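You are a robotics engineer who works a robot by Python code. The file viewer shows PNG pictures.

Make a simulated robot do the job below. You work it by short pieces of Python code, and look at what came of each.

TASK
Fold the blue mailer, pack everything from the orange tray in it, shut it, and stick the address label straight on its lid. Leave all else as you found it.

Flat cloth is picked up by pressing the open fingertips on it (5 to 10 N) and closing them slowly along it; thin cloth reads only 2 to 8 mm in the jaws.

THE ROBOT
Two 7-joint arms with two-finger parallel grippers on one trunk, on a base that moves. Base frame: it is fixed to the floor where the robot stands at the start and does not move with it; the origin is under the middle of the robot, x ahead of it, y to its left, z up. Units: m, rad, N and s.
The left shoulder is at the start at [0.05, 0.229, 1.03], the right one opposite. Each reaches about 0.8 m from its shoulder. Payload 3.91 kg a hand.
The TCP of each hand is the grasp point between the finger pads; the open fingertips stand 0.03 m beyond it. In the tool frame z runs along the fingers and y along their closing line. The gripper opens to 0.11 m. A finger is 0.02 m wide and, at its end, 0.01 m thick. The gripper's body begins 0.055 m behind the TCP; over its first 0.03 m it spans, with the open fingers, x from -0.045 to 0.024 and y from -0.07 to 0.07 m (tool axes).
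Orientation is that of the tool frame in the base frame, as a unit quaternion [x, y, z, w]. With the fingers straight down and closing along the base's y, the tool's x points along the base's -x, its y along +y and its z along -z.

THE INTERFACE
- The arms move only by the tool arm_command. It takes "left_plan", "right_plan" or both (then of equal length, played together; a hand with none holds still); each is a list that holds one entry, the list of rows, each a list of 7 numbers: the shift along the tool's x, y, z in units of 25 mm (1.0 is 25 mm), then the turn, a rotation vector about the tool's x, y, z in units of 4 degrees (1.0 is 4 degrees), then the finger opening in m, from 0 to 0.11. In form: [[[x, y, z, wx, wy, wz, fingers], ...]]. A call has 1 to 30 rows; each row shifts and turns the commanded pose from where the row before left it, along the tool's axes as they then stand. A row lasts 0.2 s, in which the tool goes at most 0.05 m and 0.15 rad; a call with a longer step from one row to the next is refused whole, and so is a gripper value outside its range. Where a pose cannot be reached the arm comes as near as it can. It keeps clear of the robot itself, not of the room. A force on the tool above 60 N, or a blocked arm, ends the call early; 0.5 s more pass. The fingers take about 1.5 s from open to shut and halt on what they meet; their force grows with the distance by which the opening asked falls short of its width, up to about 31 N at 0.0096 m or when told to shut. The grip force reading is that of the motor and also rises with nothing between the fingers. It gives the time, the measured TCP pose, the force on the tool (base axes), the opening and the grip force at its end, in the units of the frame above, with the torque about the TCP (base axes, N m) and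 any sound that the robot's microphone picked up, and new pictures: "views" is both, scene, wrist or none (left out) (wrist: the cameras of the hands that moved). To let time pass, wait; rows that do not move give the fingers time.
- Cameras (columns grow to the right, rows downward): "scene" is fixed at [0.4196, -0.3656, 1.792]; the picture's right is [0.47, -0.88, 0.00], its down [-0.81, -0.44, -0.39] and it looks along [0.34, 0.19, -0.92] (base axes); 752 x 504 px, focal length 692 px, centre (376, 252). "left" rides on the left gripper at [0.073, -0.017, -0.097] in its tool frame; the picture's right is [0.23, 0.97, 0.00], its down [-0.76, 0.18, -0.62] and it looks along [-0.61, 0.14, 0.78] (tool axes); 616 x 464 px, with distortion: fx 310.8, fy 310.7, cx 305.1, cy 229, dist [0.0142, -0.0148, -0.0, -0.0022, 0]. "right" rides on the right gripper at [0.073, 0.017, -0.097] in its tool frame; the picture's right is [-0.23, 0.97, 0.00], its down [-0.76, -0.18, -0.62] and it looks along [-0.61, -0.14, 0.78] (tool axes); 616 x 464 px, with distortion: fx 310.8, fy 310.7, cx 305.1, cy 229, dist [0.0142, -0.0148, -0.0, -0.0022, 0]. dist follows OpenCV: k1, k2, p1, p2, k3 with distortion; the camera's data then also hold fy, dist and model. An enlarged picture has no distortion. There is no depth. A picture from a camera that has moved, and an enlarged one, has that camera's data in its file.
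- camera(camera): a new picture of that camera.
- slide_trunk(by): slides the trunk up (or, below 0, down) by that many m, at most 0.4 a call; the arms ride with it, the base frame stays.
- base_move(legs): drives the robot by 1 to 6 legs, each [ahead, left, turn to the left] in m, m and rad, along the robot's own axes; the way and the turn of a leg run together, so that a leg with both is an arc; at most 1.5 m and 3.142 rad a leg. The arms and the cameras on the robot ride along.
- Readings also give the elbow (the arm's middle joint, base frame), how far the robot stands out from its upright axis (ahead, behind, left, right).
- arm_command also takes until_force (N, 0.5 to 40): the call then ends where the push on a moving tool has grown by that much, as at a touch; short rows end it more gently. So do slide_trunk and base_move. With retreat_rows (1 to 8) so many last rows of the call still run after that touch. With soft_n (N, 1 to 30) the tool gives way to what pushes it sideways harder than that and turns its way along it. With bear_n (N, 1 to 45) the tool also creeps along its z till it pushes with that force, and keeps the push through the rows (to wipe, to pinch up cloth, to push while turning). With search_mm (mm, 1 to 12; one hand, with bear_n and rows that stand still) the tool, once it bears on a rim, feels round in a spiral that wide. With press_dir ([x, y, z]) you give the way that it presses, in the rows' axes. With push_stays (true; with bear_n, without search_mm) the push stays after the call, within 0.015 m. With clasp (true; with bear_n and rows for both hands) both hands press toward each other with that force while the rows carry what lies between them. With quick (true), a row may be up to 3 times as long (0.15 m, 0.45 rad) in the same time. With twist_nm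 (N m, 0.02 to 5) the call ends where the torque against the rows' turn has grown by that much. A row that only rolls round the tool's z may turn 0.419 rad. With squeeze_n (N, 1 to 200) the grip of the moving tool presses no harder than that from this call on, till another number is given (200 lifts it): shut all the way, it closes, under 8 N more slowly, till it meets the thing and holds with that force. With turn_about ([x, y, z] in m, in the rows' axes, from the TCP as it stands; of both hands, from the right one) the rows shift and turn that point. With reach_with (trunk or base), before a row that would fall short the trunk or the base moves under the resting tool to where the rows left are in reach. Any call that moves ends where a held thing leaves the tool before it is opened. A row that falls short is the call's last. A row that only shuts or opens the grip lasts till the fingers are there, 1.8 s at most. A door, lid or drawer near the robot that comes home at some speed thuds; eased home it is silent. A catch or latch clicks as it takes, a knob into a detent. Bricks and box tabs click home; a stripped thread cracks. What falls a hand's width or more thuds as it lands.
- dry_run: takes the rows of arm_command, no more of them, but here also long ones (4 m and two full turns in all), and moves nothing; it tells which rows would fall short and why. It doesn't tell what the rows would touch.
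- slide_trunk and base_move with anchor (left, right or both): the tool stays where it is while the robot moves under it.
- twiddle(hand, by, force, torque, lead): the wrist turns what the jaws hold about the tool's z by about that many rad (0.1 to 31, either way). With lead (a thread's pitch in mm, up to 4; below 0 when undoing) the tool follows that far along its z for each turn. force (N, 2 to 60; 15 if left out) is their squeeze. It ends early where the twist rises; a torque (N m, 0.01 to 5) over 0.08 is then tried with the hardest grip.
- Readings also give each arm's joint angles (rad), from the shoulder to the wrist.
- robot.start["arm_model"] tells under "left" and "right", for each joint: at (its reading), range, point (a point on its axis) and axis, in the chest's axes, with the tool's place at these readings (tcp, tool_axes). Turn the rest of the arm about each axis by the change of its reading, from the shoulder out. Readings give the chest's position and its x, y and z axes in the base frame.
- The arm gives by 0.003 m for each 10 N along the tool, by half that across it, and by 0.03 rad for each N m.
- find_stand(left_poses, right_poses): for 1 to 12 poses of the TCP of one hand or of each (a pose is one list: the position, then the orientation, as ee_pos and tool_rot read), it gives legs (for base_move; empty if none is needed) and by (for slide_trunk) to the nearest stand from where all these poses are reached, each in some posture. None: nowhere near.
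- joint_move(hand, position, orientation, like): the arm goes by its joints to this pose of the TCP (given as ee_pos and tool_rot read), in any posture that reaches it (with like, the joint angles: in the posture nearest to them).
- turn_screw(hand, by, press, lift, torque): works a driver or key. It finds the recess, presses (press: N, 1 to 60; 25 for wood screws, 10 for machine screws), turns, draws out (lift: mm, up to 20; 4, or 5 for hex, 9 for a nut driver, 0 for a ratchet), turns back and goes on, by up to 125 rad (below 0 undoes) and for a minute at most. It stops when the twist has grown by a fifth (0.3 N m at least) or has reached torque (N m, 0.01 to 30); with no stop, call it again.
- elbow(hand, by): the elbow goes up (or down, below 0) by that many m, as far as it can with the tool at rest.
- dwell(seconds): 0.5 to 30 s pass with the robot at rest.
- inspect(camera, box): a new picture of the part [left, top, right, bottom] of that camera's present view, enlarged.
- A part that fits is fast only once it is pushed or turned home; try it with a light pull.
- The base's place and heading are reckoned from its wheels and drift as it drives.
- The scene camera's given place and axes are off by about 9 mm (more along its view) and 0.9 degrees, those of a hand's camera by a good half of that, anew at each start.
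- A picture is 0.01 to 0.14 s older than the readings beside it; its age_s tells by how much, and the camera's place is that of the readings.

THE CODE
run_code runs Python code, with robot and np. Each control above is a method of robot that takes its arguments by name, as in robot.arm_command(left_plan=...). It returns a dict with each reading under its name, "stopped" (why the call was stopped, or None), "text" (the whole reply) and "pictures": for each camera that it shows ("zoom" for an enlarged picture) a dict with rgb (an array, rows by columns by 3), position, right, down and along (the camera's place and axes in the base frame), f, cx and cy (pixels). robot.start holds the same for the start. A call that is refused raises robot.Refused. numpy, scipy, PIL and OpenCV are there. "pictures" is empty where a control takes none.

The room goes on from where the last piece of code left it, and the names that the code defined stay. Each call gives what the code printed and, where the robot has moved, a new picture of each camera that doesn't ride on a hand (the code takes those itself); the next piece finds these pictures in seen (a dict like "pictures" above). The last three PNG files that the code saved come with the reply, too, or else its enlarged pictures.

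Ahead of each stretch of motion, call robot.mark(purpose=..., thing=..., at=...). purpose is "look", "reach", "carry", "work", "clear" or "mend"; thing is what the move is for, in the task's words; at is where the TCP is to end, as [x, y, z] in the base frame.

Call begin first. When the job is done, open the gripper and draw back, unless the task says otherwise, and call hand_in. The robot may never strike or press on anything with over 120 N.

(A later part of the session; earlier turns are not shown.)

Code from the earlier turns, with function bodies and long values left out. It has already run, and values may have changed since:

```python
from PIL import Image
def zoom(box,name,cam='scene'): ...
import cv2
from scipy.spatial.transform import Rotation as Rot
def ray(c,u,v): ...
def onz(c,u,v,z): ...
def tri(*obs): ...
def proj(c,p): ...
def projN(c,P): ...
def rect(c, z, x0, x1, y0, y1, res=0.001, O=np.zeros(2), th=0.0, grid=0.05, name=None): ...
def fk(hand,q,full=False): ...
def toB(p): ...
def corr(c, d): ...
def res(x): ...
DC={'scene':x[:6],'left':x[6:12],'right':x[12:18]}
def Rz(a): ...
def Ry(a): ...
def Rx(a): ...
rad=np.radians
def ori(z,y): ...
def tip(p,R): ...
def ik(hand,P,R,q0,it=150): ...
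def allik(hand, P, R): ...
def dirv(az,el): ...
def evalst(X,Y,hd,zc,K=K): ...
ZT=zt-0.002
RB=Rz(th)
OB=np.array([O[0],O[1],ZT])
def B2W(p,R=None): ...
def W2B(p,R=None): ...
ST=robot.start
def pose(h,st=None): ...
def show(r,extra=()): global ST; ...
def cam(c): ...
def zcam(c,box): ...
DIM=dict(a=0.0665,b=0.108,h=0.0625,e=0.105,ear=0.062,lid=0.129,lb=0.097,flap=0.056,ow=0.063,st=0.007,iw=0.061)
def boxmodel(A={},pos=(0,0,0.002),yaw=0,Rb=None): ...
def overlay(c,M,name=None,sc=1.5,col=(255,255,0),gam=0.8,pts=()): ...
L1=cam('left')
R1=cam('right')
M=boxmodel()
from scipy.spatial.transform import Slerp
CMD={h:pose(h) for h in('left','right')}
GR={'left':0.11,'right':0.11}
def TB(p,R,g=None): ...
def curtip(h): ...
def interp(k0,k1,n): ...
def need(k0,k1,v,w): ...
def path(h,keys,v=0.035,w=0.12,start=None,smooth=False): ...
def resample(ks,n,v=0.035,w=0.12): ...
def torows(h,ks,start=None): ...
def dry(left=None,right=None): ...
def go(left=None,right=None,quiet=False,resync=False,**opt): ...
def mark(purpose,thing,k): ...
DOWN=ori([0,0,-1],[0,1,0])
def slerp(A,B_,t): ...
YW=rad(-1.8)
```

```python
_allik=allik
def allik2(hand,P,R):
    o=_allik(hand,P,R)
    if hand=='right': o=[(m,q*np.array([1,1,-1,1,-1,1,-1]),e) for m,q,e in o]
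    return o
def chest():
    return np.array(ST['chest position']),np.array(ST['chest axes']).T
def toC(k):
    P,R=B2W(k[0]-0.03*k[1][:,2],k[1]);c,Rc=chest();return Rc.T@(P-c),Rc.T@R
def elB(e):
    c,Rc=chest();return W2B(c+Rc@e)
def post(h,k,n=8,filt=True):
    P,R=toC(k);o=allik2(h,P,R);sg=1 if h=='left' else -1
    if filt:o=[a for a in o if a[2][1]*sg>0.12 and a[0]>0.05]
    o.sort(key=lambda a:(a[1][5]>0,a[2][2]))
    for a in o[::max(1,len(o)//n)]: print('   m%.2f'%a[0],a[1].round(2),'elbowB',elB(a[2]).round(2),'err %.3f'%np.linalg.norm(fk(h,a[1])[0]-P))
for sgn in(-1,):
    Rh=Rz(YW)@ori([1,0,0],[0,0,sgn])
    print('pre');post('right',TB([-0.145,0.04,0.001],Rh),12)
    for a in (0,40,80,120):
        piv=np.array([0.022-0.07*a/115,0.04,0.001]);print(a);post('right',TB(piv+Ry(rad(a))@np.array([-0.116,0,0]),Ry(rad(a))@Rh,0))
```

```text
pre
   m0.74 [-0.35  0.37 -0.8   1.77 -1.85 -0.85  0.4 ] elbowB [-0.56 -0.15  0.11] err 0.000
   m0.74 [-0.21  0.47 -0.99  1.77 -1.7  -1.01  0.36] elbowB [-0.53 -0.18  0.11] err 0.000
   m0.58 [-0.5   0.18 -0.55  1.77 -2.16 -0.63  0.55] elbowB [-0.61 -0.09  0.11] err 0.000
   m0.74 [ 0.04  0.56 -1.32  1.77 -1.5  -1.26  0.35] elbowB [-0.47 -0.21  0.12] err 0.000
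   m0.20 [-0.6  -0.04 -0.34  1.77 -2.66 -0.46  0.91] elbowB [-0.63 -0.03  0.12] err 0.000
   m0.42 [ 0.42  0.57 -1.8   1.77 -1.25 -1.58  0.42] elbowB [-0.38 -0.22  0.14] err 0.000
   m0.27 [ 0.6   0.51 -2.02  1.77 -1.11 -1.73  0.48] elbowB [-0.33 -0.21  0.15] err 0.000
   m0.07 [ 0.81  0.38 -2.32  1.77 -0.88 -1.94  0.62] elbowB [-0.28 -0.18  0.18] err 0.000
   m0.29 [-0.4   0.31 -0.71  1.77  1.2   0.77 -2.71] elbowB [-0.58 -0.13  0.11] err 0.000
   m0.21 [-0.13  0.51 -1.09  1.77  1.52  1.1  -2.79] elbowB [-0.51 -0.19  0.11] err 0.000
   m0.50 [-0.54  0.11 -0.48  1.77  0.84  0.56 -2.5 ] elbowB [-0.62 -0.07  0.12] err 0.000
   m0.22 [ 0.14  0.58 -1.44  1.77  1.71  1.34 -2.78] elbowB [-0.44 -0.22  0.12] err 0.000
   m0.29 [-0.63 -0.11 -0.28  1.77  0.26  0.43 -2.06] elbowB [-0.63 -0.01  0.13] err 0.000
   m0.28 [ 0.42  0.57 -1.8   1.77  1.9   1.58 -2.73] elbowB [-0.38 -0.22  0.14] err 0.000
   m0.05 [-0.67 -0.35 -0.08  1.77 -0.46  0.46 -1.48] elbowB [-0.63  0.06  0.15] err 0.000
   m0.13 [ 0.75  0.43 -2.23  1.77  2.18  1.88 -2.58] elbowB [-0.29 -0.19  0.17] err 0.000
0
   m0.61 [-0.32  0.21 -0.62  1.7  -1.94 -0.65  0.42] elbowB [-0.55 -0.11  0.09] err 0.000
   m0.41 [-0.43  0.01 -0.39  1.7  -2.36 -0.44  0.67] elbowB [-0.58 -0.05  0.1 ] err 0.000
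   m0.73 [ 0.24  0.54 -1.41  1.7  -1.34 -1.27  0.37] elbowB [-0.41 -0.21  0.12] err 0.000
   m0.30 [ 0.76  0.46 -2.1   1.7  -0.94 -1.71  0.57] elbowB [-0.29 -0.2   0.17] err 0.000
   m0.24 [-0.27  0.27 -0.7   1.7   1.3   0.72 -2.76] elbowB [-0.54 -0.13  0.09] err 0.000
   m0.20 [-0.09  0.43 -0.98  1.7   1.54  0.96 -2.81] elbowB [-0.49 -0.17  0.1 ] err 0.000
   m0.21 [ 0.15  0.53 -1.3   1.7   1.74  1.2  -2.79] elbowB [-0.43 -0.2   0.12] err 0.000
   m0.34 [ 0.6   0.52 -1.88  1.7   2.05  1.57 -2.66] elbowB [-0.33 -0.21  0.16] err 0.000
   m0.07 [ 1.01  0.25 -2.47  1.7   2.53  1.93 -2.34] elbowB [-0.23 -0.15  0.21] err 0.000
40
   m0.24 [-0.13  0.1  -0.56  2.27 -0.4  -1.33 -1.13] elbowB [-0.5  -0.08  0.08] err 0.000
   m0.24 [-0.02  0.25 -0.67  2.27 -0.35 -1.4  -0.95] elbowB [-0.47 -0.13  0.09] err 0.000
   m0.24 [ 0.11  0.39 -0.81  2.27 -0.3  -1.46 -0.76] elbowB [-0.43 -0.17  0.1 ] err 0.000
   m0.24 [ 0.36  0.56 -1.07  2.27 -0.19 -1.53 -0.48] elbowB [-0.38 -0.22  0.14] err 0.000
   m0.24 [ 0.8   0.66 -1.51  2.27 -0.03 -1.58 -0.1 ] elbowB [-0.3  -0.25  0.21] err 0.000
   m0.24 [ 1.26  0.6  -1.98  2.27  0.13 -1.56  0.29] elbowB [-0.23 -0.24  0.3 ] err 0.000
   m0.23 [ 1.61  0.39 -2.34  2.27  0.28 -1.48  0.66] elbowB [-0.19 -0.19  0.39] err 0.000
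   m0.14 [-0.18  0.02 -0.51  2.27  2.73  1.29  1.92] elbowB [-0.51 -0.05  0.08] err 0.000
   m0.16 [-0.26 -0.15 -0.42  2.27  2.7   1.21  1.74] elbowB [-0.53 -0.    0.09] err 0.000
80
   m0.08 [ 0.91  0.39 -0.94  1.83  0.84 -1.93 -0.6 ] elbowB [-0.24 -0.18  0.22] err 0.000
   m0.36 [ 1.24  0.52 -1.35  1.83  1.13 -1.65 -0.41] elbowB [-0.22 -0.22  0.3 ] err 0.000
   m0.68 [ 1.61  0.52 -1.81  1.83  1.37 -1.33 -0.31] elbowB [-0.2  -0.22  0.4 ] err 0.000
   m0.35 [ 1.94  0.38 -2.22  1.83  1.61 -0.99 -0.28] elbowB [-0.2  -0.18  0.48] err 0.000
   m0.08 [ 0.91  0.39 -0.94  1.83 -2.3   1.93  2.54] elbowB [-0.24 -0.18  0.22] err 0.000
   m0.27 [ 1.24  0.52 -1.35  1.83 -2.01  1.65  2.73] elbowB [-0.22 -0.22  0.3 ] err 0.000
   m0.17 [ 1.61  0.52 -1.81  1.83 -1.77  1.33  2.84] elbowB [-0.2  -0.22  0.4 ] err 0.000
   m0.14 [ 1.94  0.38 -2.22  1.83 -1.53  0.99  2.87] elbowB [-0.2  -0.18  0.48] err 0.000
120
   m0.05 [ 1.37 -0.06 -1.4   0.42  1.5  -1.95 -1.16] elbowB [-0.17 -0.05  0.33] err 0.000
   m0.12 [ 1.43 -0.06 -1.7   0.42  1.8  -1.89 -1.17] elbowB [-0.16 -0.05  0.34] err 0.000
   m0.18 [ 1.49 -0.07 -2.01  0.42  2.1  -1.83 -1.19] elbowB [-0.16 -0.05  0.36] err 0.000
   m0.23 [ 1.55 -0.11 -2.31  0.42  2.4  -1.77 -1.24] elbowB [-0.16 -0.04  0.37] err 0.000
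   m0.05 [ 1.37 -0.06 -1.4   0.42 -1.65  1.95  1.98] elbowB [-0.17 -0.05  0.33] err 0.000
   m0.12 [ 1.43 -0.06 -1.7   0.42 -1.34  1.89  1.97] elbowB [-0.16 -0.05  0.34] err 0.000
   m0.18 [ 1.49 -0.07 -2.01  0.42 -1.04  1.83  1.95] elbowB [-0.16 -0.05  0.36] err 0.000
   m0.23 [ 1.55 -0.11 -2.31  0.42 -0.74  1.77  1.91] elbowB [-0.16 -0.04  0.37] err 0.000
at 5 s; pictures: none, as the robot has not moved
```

```python
Rh=Rz(YW)@ori([1,0,0],[0,0,-1])
def handpts(R,p,g=0.11):
    # p = TCP ; rough hull points of the hand
    pts=[[sx_*.01,sy*(g/2+.01),.03] for sx_ in(1,-1) for sy in(1,-1)]+[[x,y,z] for x in(-.045,.024) for y in(-.07,.07) for z in(-.055,-.11)]+[[.095,y,-.097] for y in(-.035,.035)]+[[0,0,-.19]]
    return p+np.array(pts)@R.T
def jsim(h,q1,n=10):
    q0=np.array(ST[h+'_joint angles']);c,Rc=chest()
    for t in np.linspace(0,1,n+1):
        p,R,pts,_=fk(h,q0+(np.array(q1)-q0)*t,True);pB,RR=W2B(c+Rc@p,Rc@R);H=handpts(RR,pB)
        print('%.1f'%t,'tcp',pB.round(2),'z',RR[:,2].round(1),'minz %.2f maxy %.2f'%(H[:,2].min(),H[:,1].max()),'elbow',elB(pts[3]).round(2))
kJ=TB([-0.135,0.0,0.13],Rh,0.11)
post('right',kJ,14)
P_,R_=toC(kJ);o=allik2('right',P_,R_);qq=min(o,key=lambda a:np.abs(a[1]-[0.2,0.7,-1.3,2.2,-1.4,-1.4,0.37]).sum())[1];print(qq)
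jsim('right',qq)
```

```text
m0.24 [-0.56  0.31 -0.49  2.28 -1.46 -0.53 -0.15] elbowB [-0.62 -0.14  0.13] err 0.000
   m0.24 [-0.6   0.23 -0.44  2.28 -1.49 -0.43 -0.17] elbowB [-0.63 -0.11  0.13] err 0.000
   m0.24 [-0.64  0.14 -0.38  2.28 -1.51 -0.34 -0.18] elbowB [-0.64 -0.08  0.13] err 0.000
   m0.24 [-0.67  0.06 -0.33  2.28 -1.54 -0.24 -0.2 ] elbowB [-0.65 -0.06  0.14] err 0.000
   m0.24 [-0.7  -0.03 -0.28  2.28 -1.57 -0.14 -0.21] elbowB [-0.65 -0.03  0.14] err 0.000
   m0.24 [-0.72 -0.12 -0.24  2.28 -1.65 -0.05 -0.17] elbowB [-0.65 -0.    0.15] err 0.000
   m0.19 [-0.74 -0.21 -0.2   2.28  1.65 -0.05  2.77] elbowB [-0.65  0.02  0.15] err 0.000
   m0.09 [-0.76 -0.31 -0.15  2.28  1.57 -0.14  2.81] elbowB [-0.65  0.05  0.16] err 0.000
   m0.24 [ 0.25  0.83 -1.41  2.28 -1.22 -1.37  0.09] elbowB [-0.43 -0.28  0.17] err 0.000
   m0.24 [ 0.53  0.83 -1.71  2.28 -1.15 -1.55  0.16] elbowB [-0.38 -0.29  0.2 ] err 0.000
   m0.24 [ 0.79  0.78 -2.    2.28 -1.06 -1.72  0.25] elbowB [-0.33 -0.28  0.22] err 0.000
   m0.12 [ 1.01  0.68 -2.23  2.28 -0.95 -1.89  0.35] elbowB [-0.28 -0.26  0.25] err 0.000
   m0.07 [-0.7  -0.03 -0.28  2.28  1.57  0.14  2.93] elbowB [-0.65 -0.03  0.14] err 0.000
   m0.09 [-0.76 -0.31 -0.15  2.28 -1.57  0.14 -0.33] elbowB [-0.65  0.05  0.16] err 0.000
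   m0.11 [ 0.79  0.78 -2.    2.28  2.08  1.72 -2.89] elbowB [-0.33 -0.28  0.22] err 0.000
   m0.12 [ 1.01  0.68 -2.23  2.28  2.19  1.89 -2.79] elbowB [-0.28 -0.26  0.25] err 0.000
[ 0.2523  0.8312 -1.4136  2.2762 -1.2197 -1.3739  0.0867]
0.0 tcp [-0.15 -0.16  0.31] z [ 0. -0. -1.] minz 0.28 maxy -0.08 elbow [-0.4  -0.31  0.56]
0.1 tcp [-0.13 -0.16  0.27] z [ 0.2  0.2 -1. ] minz 0.22 maxy -0.10 elbow [-0.42 -0.34  0.52]
0.2 tcp [-0.12 -0.17  0.24] z [ 0.3  0.4 -0.9] minz 0.18 maxy -0.11 elbow [-0.44 -0.35  0.49]
0.3 tcp [-0.11 -0.16  0.21] z [ 0.5  0.5 -0.7] minz 0.15 maxy -0.12 elbow [-0.46 -0.37  0.45]
0.4 tcp [-0.1  -0.15  0.19] z [ 0.6  0.5 -0.6] minz 0.13 maxy -0.11 elbow [-0.47 -0.37  0.41]
0.5 tcp [-0.1  -0.14  0.17] z [ 0.8  0.5 -0.4] minz 0.13 maxy -0.07 elbow [-0.48 -0.37  0.36]
0.6 tcp [-0.1  -0.11  0.15] z [ 0.9  0.4 -0.2] minz 0.12 maxy -0.04 elbow [-0.48 -0.36  0.32]
0.7 tcp [-0.1  -0.09  0.14] z [ 0.9  0.3 -0.1] minz 0.08 maxy -0.02 elbow [-0.48 -0.35  0.28]
0.8 tcp [-0.12 -0.06  0.13] z [ 1.   0.2 -0. ] minz 0.05 maxy 0.01 elbow [-0.46 -0.33  0.24]
0.9 tcp [-0.14 -0.03  0.13] z [1.  0.1 0. ] minz 0.05 maxy 0.03 elbow [-0.45 -0.31  0.2 ]
1.0 tcp [-0.17  0.    0.13] z [ 1. -0. -0.] minz 0.06 maxy 0.05 elbow [-0.43 -0.28  0.17]
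at 5 s; pictures: none, as the robot has not moved
```

```python
def jmove(h,k,like):
    P,R=B2W(k[0]-0.03*k[1][:,2],k[1])
    r=robot.joint_move(hand=h,position=P.tolist(),orientation=Rot.from_matrix(R).as_quat().tolist(),like=[float(a) for a in like])
    CMD[h]=pose(h,r);show(r,(h+'_joint',));print('elbowB',W2B(r[h+'_elbow']));return r
mark('reach','blue mailer',TB([-0.094,0.04,0.001],Rh))
jmove('right',kJ,[0.45,0.83,-1.62,2.28,-1.17,-1.5,0.14])
ks=path('right',[TB([-0.145,0.04,0.001],Rh,0.04)]);print(len(ks))
ks+=[TB([-0.094,0.04,0.001],Rh,0.04)]
for a in (20,40,60,80,100,110,120):
    piv=np.array([0.022-0.07*min(1,a/100),0.04,0.001]);ks.append(TB(piv+Ry(rad(a))@np.array([-0.116,0,0]),Ry(rad(a))@Rh,0))
print(len(ks));dry(right=ks)
overlay(cam('right'),M,'a.png',1.5);
```

```text
t 8.8 stopped: None
  left tipB [-0.0856  0.1848  0.241 ] z [ 0.  0. -1.] y [0.09 1.   0.  ] F_B [ 0.6 -0.1 -0.5] T_B [-0.01 -0.01 -0.02] w 0.1101 gf 0.1
  right tipB [-0.1341 -0.0005  0.1298] z [ 1.   -0.03 -0.  ] y [-0.    0.01 -1.  ] F_B [0.4 0.4 0.1] T_B [ 0.01 -0.01 -0.01] w 0.1101 gf 0.1
  | right_joint angles: [0.391, 0.84, -1.559, 2.279, -1.18, -1.464, 0.124]
elbowB [-0.4046 -0.2867  0.1843]
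4
12
dry: every row is in reach
at 9 s; pictures: scene, a.png
```

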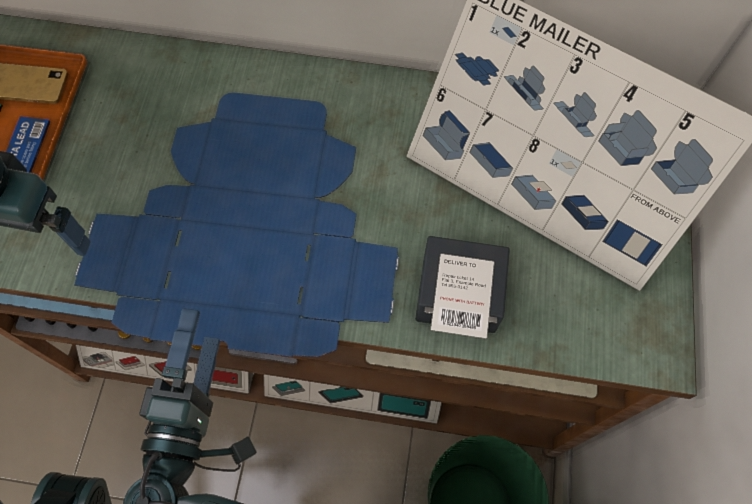

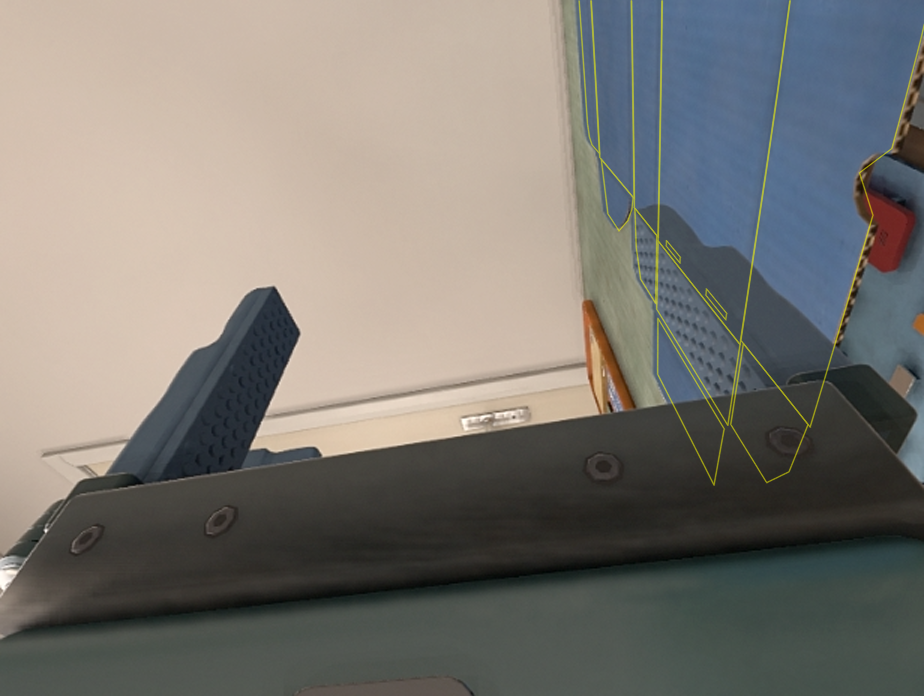

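```python
kl=path('left',[TB([-0.01,0.06,0.09],DOWN,0.075),TB([0.0,0.055,0.012],DOWN,0.07)],smooth=True,v=0.04)
kr=resample([curtip('right'),TB([-0.147,0.02,0.06],Rh,0.07),TB([-0.146,0.04,0.001],Rh,0.04)],len(kl))
mark('reach','blue mailer',kl[-1])
go(left=kl,right=kr);print('elbowB',W2B(ST['right_elbow']))
r=go(left=path('left',[TB([0.0,0.055,-0.008],DOWN)],v=0.002),until_force=4)
r=robot.dwell(seconds=0.5);show(r)
overlay(cam('right'),M,'a.png',1.5);overlay(cam('left'),M,'b.png',1.5);
```

```text
t 11.3 stopped: None
  left tipB [-0.0023  0.055   0.0128] z [ 0.  0. -1.] y [0. 1. 0.] F_B [-0.4 -0.  -0.9] T_B [0.01 0.01 0.01] w 0.0702 gf 0.1
  right tipB [-0.1465  0.0396  0.0002] z [ 1.   -0.03  0.  ] y [ 0. -0. -1.] F_B [ 0.1  0.8 -0.2] T_B [0.   0.03 0.02] w 0.0404 gf 0.1
  | left joints allow a turn about the tool's z of: [0.873, -5.061]
  | right joints allow a turn about the tool's z of: [1.571, -3.665]
  lag left [-0.0023 -0.      0.0008] 0.003
elbowB [-0.4082 -0.2195  0.1287]
t 13.4 stopped: stopped in row 8 (left hand): the force on the tool changed by as much as was asked; the commanded pose now lies on the row's line, as far along as the tool got
  left tipB [-0.001   0.0546  0.0012] z [ 0.  0. -1.] y [0. 1. 0.] F_B [ 0.2 -0.9  1. ] T_B [ 0.03  0.01 -0.01] w 0.0702 gf 0.2
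  right tipB [-0.1464  0.0395  0.0003] z [ 1.   -0.03  0.  ] y [ 0. -0. -1.] F_B [-0.3 -0.2  0.7] T_B [0.02 0.02 0.02] w 0.0404 gf 0.0
  | left joints allow a turn about the tool's z of: [0.873, -5.061]
  | stopped in row 8 (left hand): the force on the tool changed by as much as was asked; the commanded pose now lies on the row's line, as far along as the tool got
t 14.0 stopped: None
  left tipB [-0.002   0.0563  0.0016] z [ 0.  0. -1.] y [0. 1. 0.] F_B [-0.2 -0.2 -0.2] T_B [0.02 0.02 0.03] w 0.0702 gf 0.1
  right tipB [-0.1463  0.0394  0.0003] z [ 1.   -0.03  0.  ] y [ 0. -0. -1.] F_B [-0.2 -0.6  0.7] T_B [-0.02 -0.02  0.  ] w 0.0404 gf 0.1
at 14 s; pictures: scene, a.png, b.png
```

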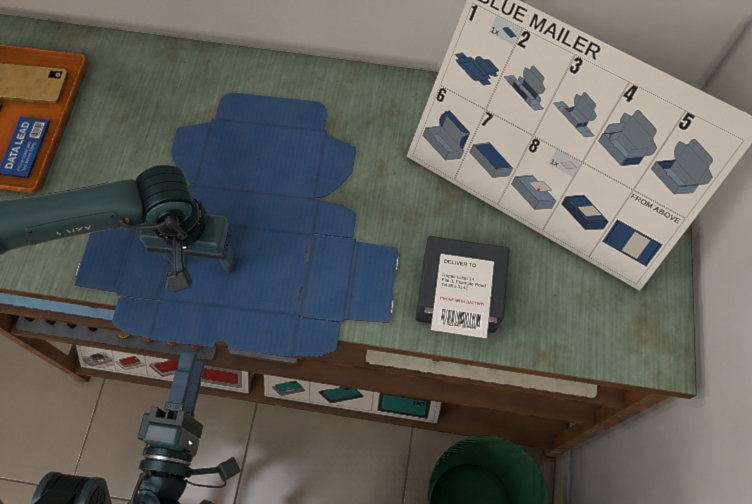

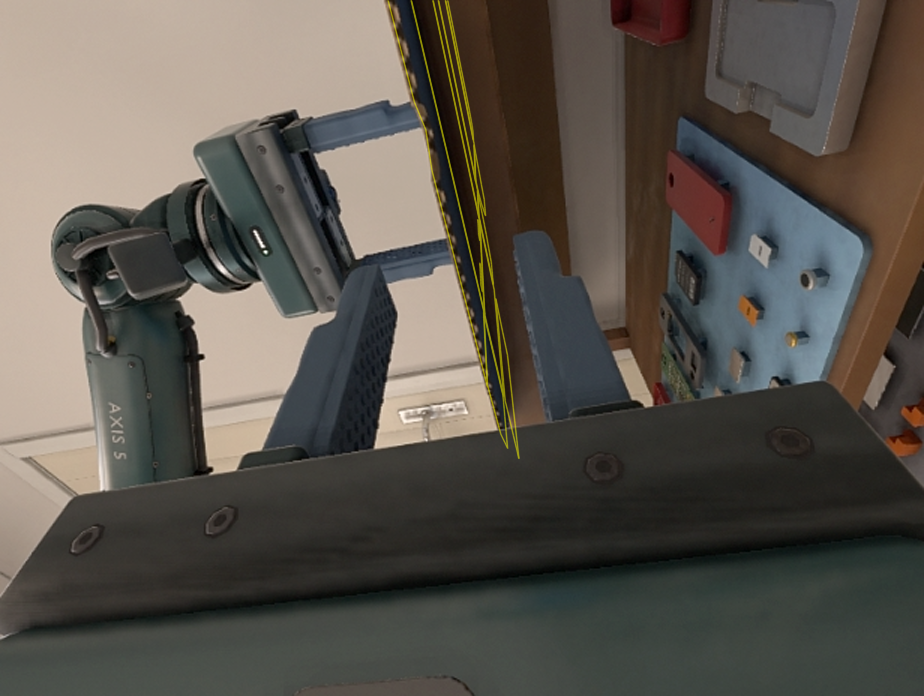

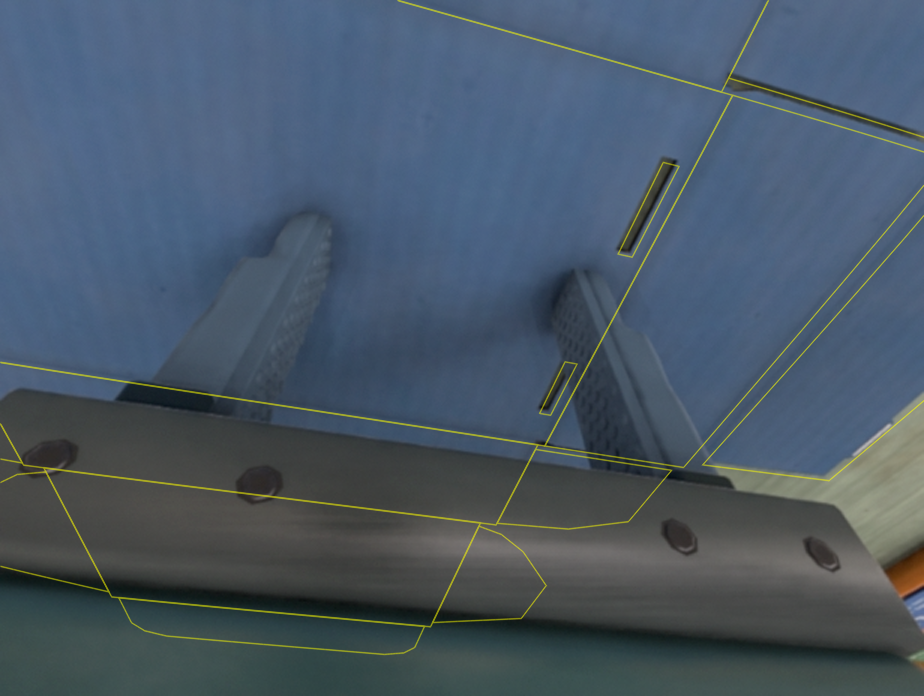

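```python
k0=curtip('left');print(k0[0])
k1=TB(np.array([-0.0442,0.085,0])+Rz(YW)@k0[0],Rz(YW)@k0[1],0.07)
mark('work','blue mailer',k1)
kl=[k0]*3+path('left',[k1],v=0.014)
r=go(left=kl,bear_n=7,resync=True)
BP=dict(pos=(-0.0442,0.085,0.0012),yaw=-1.8)
M=boxmodel(**BP)
overlay(cam('left'),M,'a.png',1.5);overlay(zcam('scene',[10,130,370,400]),M,'b.png',1.5);
```

```text
[-0.001   0.0546  0.0012]
t 16.4 stopped: None
  left tipB [-0.0422  0.1388  0.0023] z [ 0. -0. -1.] y [ 0.04  1.   -0.  ] F_B [ 1.4 -2.7  7.5] T_B [ 0.06 -0.04 -0.03] w 0.0695 gf 0.1
  right tipB [-0.1465  0.0393  0.0004] z [ 1.   -0.03  0.  ] y [ 0. -0. -1.] F_B [0.  0.6 0.3] T_B [ 0.03  0.02 -0.02] w 0.0404 gf 0.1
  | left joints allow a turn about the tool's z of: [1.047, -5.411]
at 16 s; pictures: scene, a.png, b.png
```

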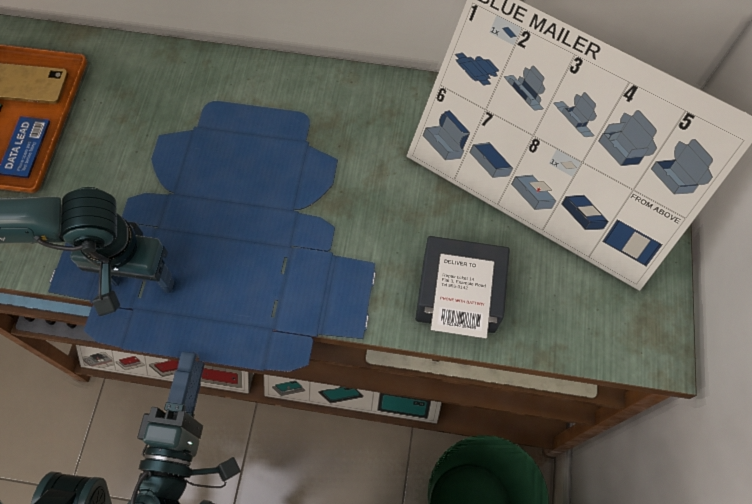

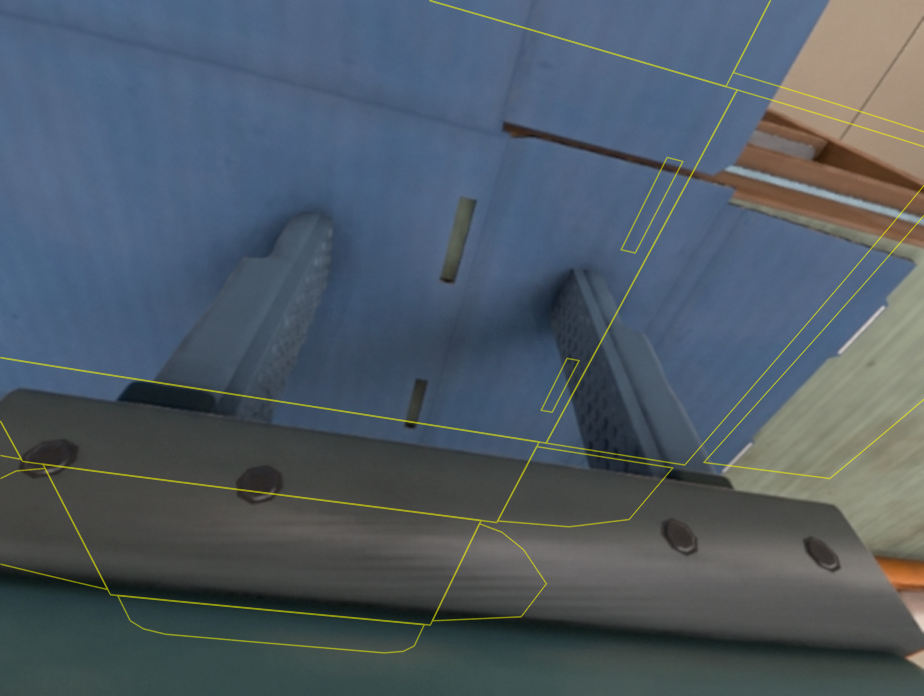

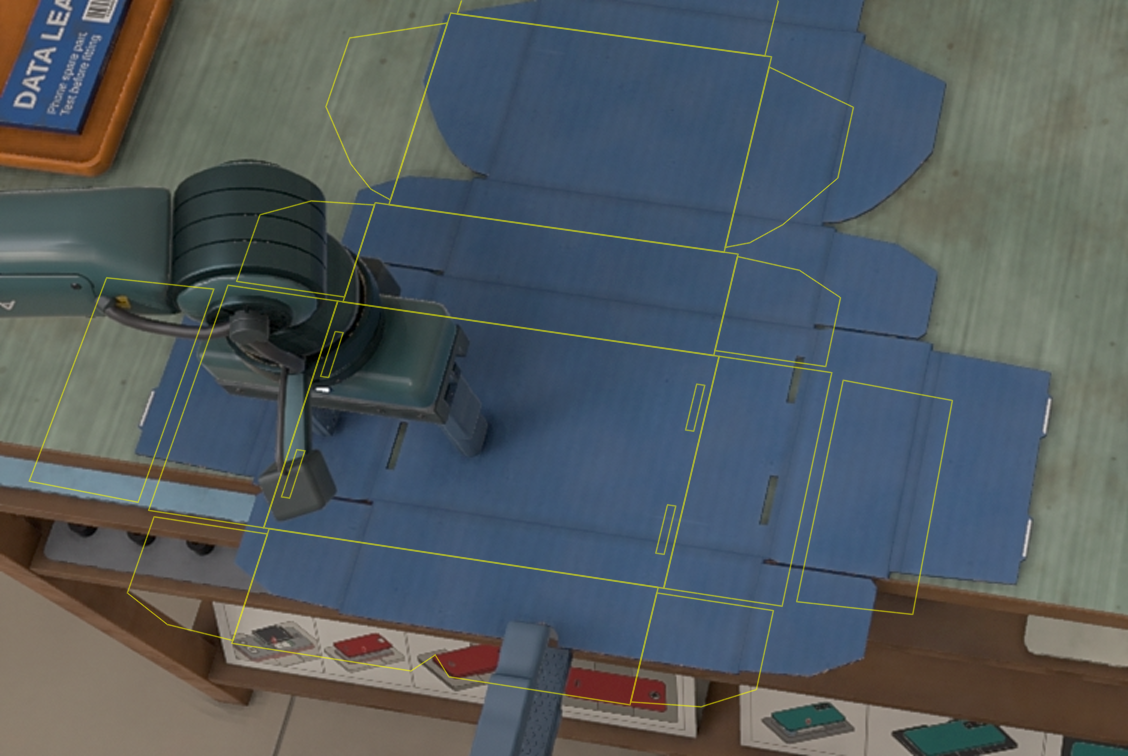

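```python
Sz=zcam('scene',[10,130,370,400]);Lc=cam('left')
def pb(c,u,v,z=0.0015,sc=1.0): return W2B(onz(c,(u+.5)/sc-.5,(v+.5)/sc-.5,ZT+z))
def fitpose(model,meas):
    A=np.array(model)[:,:2];Bm=np.array(meas)[:,:2];a=A-A.mean(0);b=Bm-Bm.mean(0)
    yw=np.arctan2((a[:,0]*b[:,1]-a[:,1]*b[:,0]).sum(),(a*b).sum());t=Bm.mean(0)-Rz(yw)[:2,:2]@A.mean(0)
    print('pos',t,'yaw',np.degrees(yw),'res',np.abs(A@Rz(yw)[:2,:2].T+t-Bm).max());return t,np.degrees(yw)
t,yw=fitpose([(-.035,.1017),(-.035,-.1017),(.035,-.1017),(-.0605,.239),(-.0605,-.239),(.0605,-.239)],[pb(Sz,*uv,sc=1.5) for uv in[(397,446),(768,500),(795,380),(137,454),(1017,583),(1049,373)]])
fitpose([(-.035,.1017),(.035,.1017),(-.0605,.239)],[pb(Lc,*uv,sc=1.5) for uv in[(458,241),(416,404),(915,263)]])
BP=dict(pos=(t[0],t[1],0.0015),yaw=yw);M=boxmodel(**BP)
overlay(Lc,M,'a.png',1.5);overlay(Sz,M,'b.png',1.5);overlay(cam('right'),M,'c.png',1.5)
print([pb(Sz,*uv,z=-0.001,sc=1.5) for uv in[(0,442),(240,476),(880,579),(1127,614)]])
```

```text
pos [-0.0222  0.0336] yaw -1.6489279331703546 res 0.0009964180851516624
pos [-0.0244  0.0342] yaw -1.9495793183192243 res 0.001399173837497214
[array([-0.0772,  0.3495, -0.001 ]), array([-0.0803,  0.2163, -0.001 ]), array([-0.095 , -0.1322, -0.001 ]), array([-0.098 , -0.2629, -0.001 ])]
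at 16 s; pictures: a.png, b.png, c.png
```

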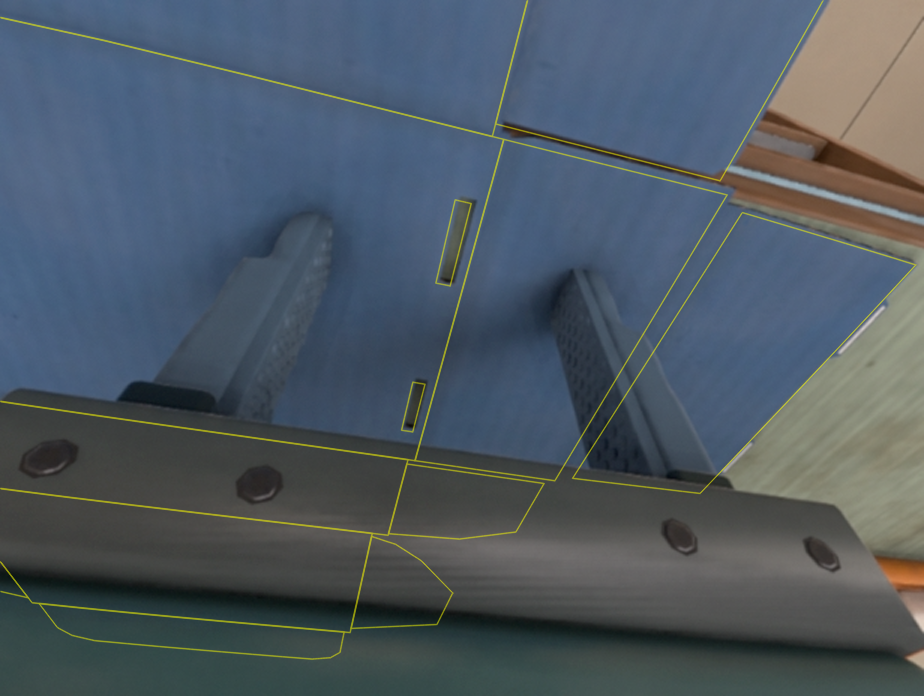

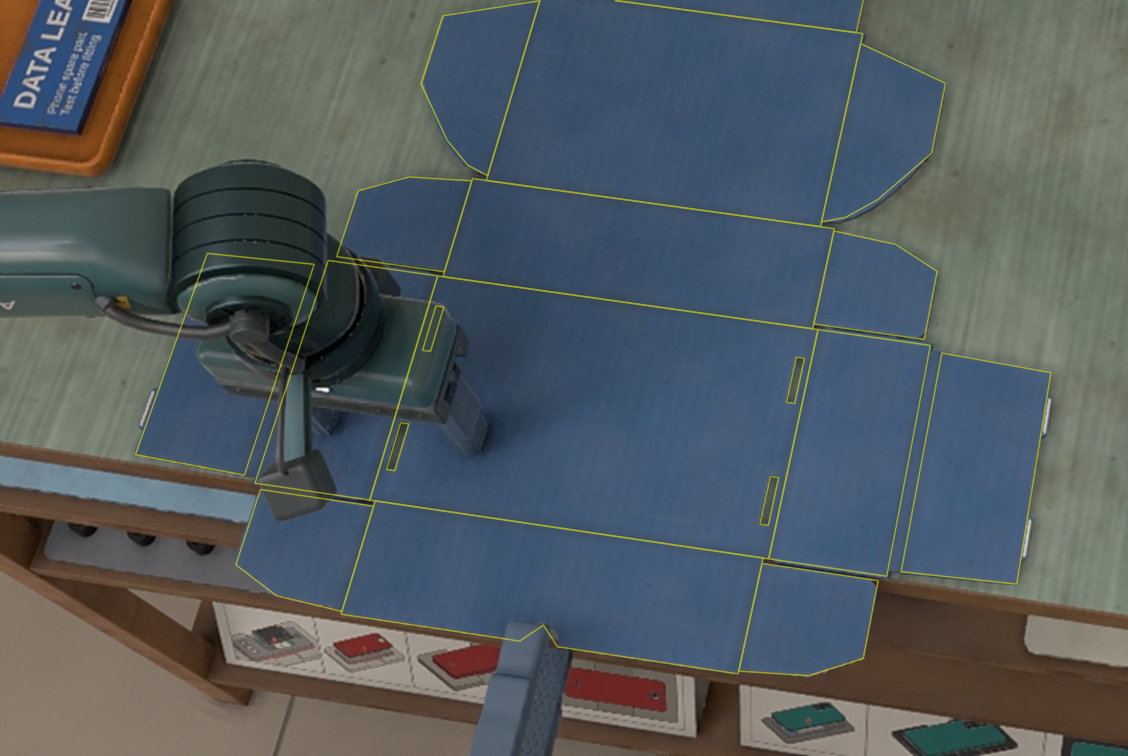

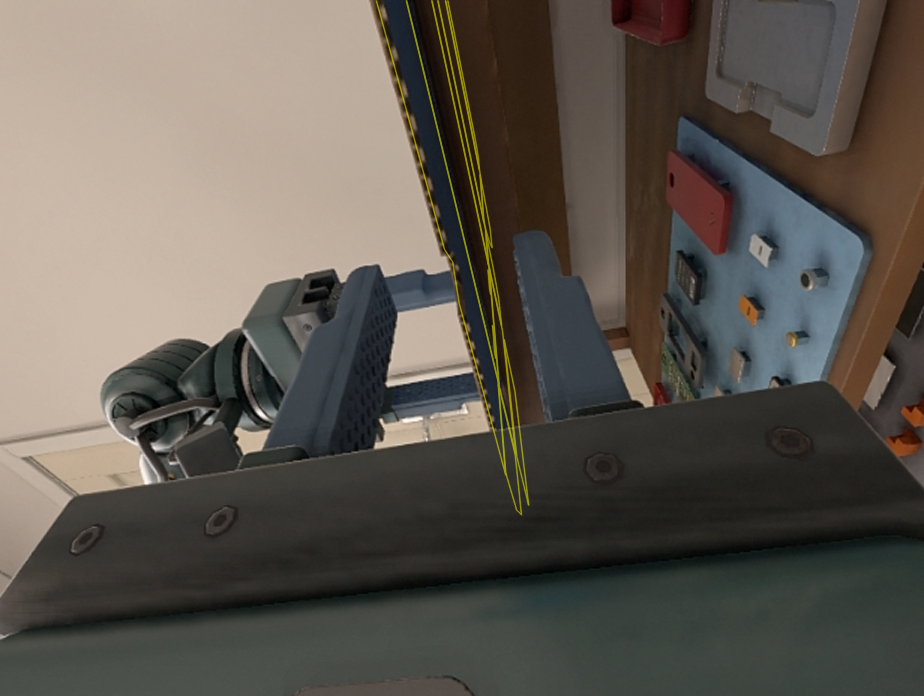

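```python
RHL=Rz(YW)@Rx(rad(-35))@DOWN;print(RHL[:,2])
kl=path('left',[TB([-0.042,0.15,0.06],Rz(YW)@DOWN,0.06),TB([-0.04,0.30,0.18],RHL,0.05)],smooth=True)
kr=resample([curtip('right'),TB([-0.120,0.01,0.0008],Rh,0.02),TB([-0.110,0.01,0.0008],Rh,0.012)],len(kl))
dry(left=kl,right=kr)
mark('reach','blue mailer',kr[-1])
go(left=kl,right=kr)
go(right=[TB([-0.110,0.01,0.0008],Rh,0.0)])
k=TB([-0.110-0.0215,0.01+0.04,0.0012],Rh,0.0)
mark('work','blue mailer',k)
go(right=path('right',[k],v=0.012))
BP=dict(pos=(-0.0445,0.074,0.0015),yaw=-1.75);M=boxmodel(**BP)
Sz=zcam('scene',[10,130,370,400]);overlay(Sz,M,'a.png',1.5);overlay(cam('right'),M,'b.png',1.5);overlay(cam('left'),M,'c.png',1.5);
```

```text
[-0.018  -0.5733 -0.8192]
dry: every row is in reach
t 18.5 stopped: None
  left tipB [-0.0409  0.3022  0.1757] z [-0.02 -0.58 -0.82] y [ 0.02  0.82 -0.58] F_B [ 0.4  0.1 -0.2] T_B [0.01 0.01 0.02] w 0.0497 gf 0.1
  right tipB [-0.1101  0.0091  0.0002] z [ 1.   -0.03  0.  ] y [ 0. -0. -1.] F_B [-0.   1.1  0.2] T_B [0.01 0.04 0.01] w 0.0123 gf 0.0
  | left joints allow a turn about the tool's z of: [0.524, -5.411]
  | right joints allow a turn about the tool's z of: [2.618, -3.84]
  lag left [-0.001   0.0022 -0.0043] 0.007
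t 19.0 stopped: None
  left tipB [-0.0408  0.3023  0.1755] z [-0.02 -0.58 -0.82] y [ 0.02  0.82 -0.58] F_B [ 0.5 -0.3  0. ] T_B [-0.   -0.01  0.  ] w 0.0497 gf 0.0
  right tipB [-0.1099  0.0091  0.0001] z [ 1.   -0.03  0.  ] y [ 0. -0. -1.] F_B [-0.4  0.1 -0.5] T_B [ 0.03  0.04 -0.01] w 0.0024 gf 30.5
  | right joints allow a turn about the tool's z of: [2.618, -3.84]
t 20.2 stopped: None
  left tipB [-0.0409  0.3022  0.1755] z [-0.02 -0.58 -0.82] y [ 0.02  0.82 -0.58] F_B [ 0.6 -0.4 -0.2] T_B [-0.01 -0.03  0.02] w 0.0497 gf 0.1
  right tipB [-0.1314  0.0489  0.0007] z [ 1.   -0.03  0.  ] y [ 0. -0. -1.] F_B [-0.4  0.4 -0.2] T_B [ 0.02  0.06 -0.03] w 0.0026 gf 30.9
  | right joints allow a turn about the tool's z of: [2.618, -3.665]
at 20 s; pictures: scene, a.png, b.png, c.png
```

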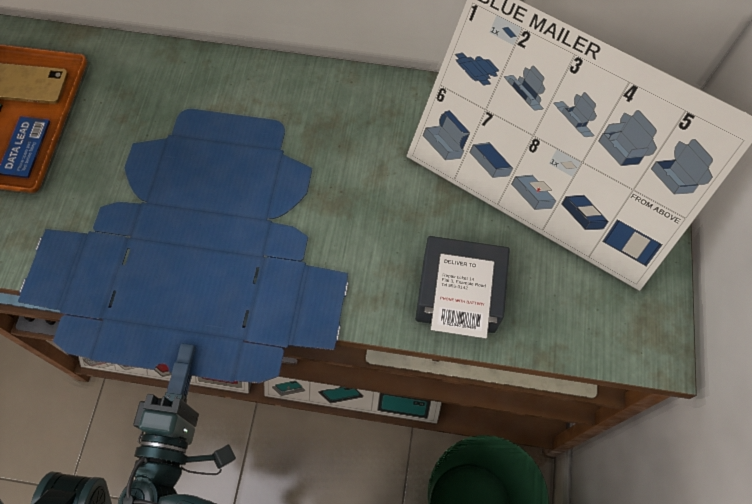

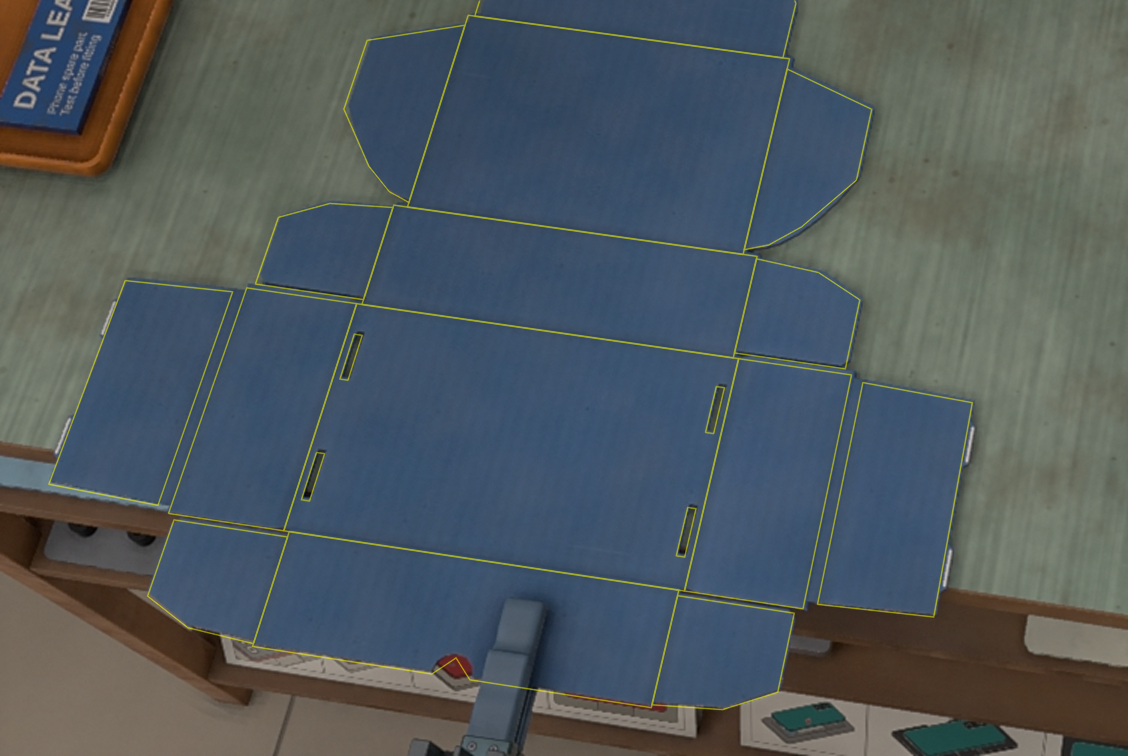

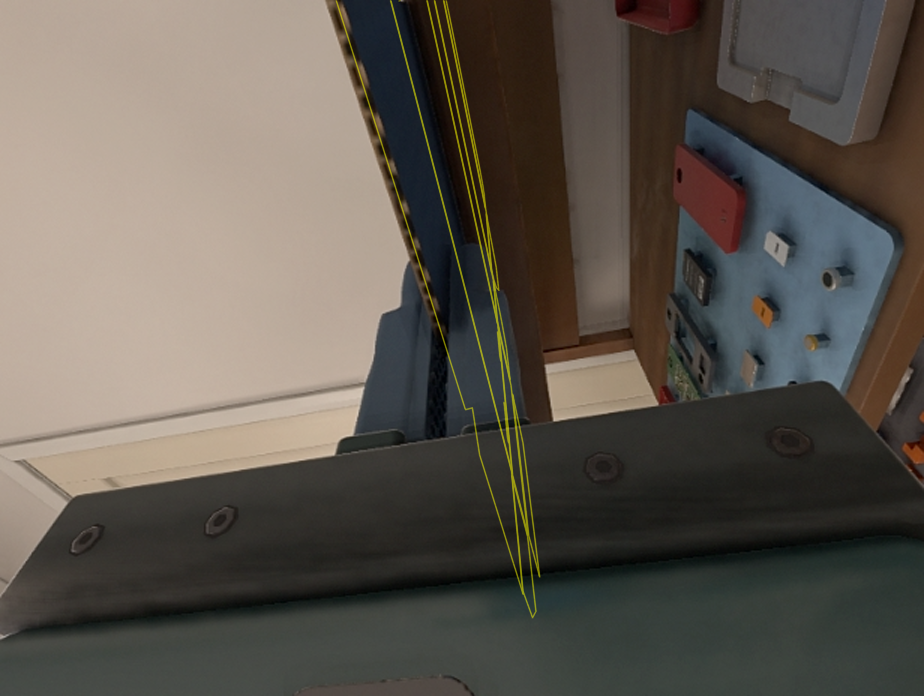

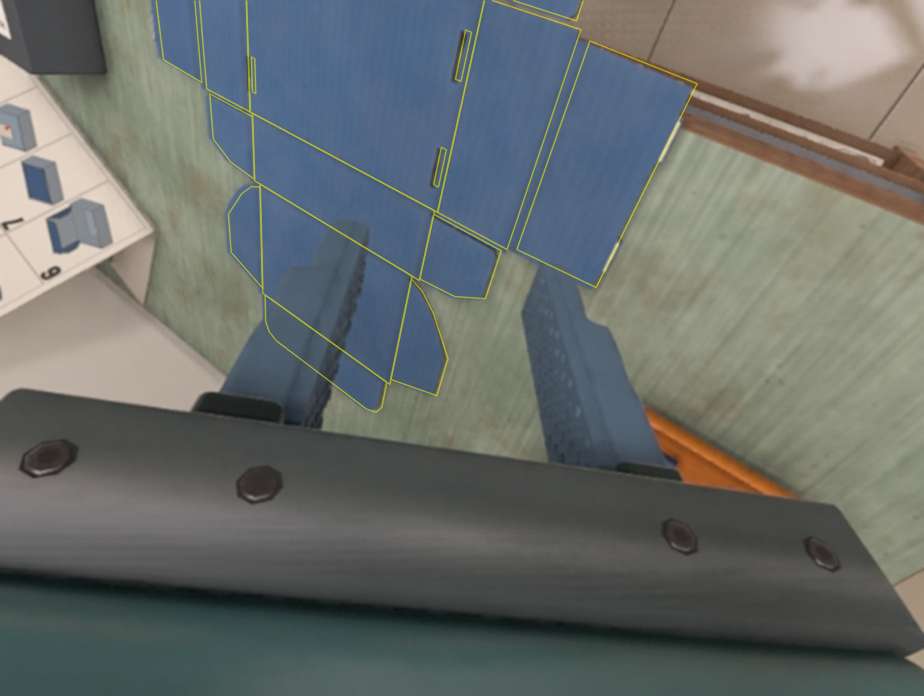

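```python
CMD['left']=pose('left')
k=TB([-0.0958,0.048,0.0008],Rh,0.014)
mark('reach','blue mailer',k)
go(right=[TB(curtip('right')[0],Rh,0.014)]+path('right',[k],v=0.012,start=TB(curtip('right')[0],Rh,0.014)),quiet=True)
go(right=[TB(k[0],Rh,0.0)]);show(robot.dwell(seconds=1.0))
Sz=zcam('scene',[10,130,370,400]);overlay(Sz,M,'a.png',1.5);overlay(cam('right'),M,'b.png',1.5)
```

```text
t 22.3 stopped: None
  left tipB [-0.0409  0.3023  0.1755] z [-0.02 -0.57 -0.82] y [ 0.02  0.82 -0.57] F_B [0. 0. 0.] T_B [-0.02  0.02 -0.05] w 0.0497 gf 0.1
  right tipB [-0.0954  0.0475  0.0001] z [ 1.   -0.03  0.01] y [ 0.01 -0.   -1.  ] F_B [-0.6  0.   1. ] T_B [-0.01 -0.04  0.02] w 0.0026 gf 31.1
  | right joints allow a turn about the tool's z of: [2.618, -3.84]
t 23.3 stopped: None
  left tipB [-0.0409  0.3023  0.1755] z [-0.02 -0.57 -0.82] y [ 0.02  0.82 -0.57] F_B [-0.9  0.5  0.5] T_B [-0.02 -0.   -0.03] w 0.0497 gf 0.1
  right tipB [-0.0954  0.0475  0.0001] z [ 1.   -0.03  0.01] y [ 0.01 -0.   -1.  ] F_B [-0.1 -0.5  1.8] T_B [ 0.06  0.01 -0.04] w 0.0026 gf 30.7
at 23 s; pictures: scene, a.png, b.png
```

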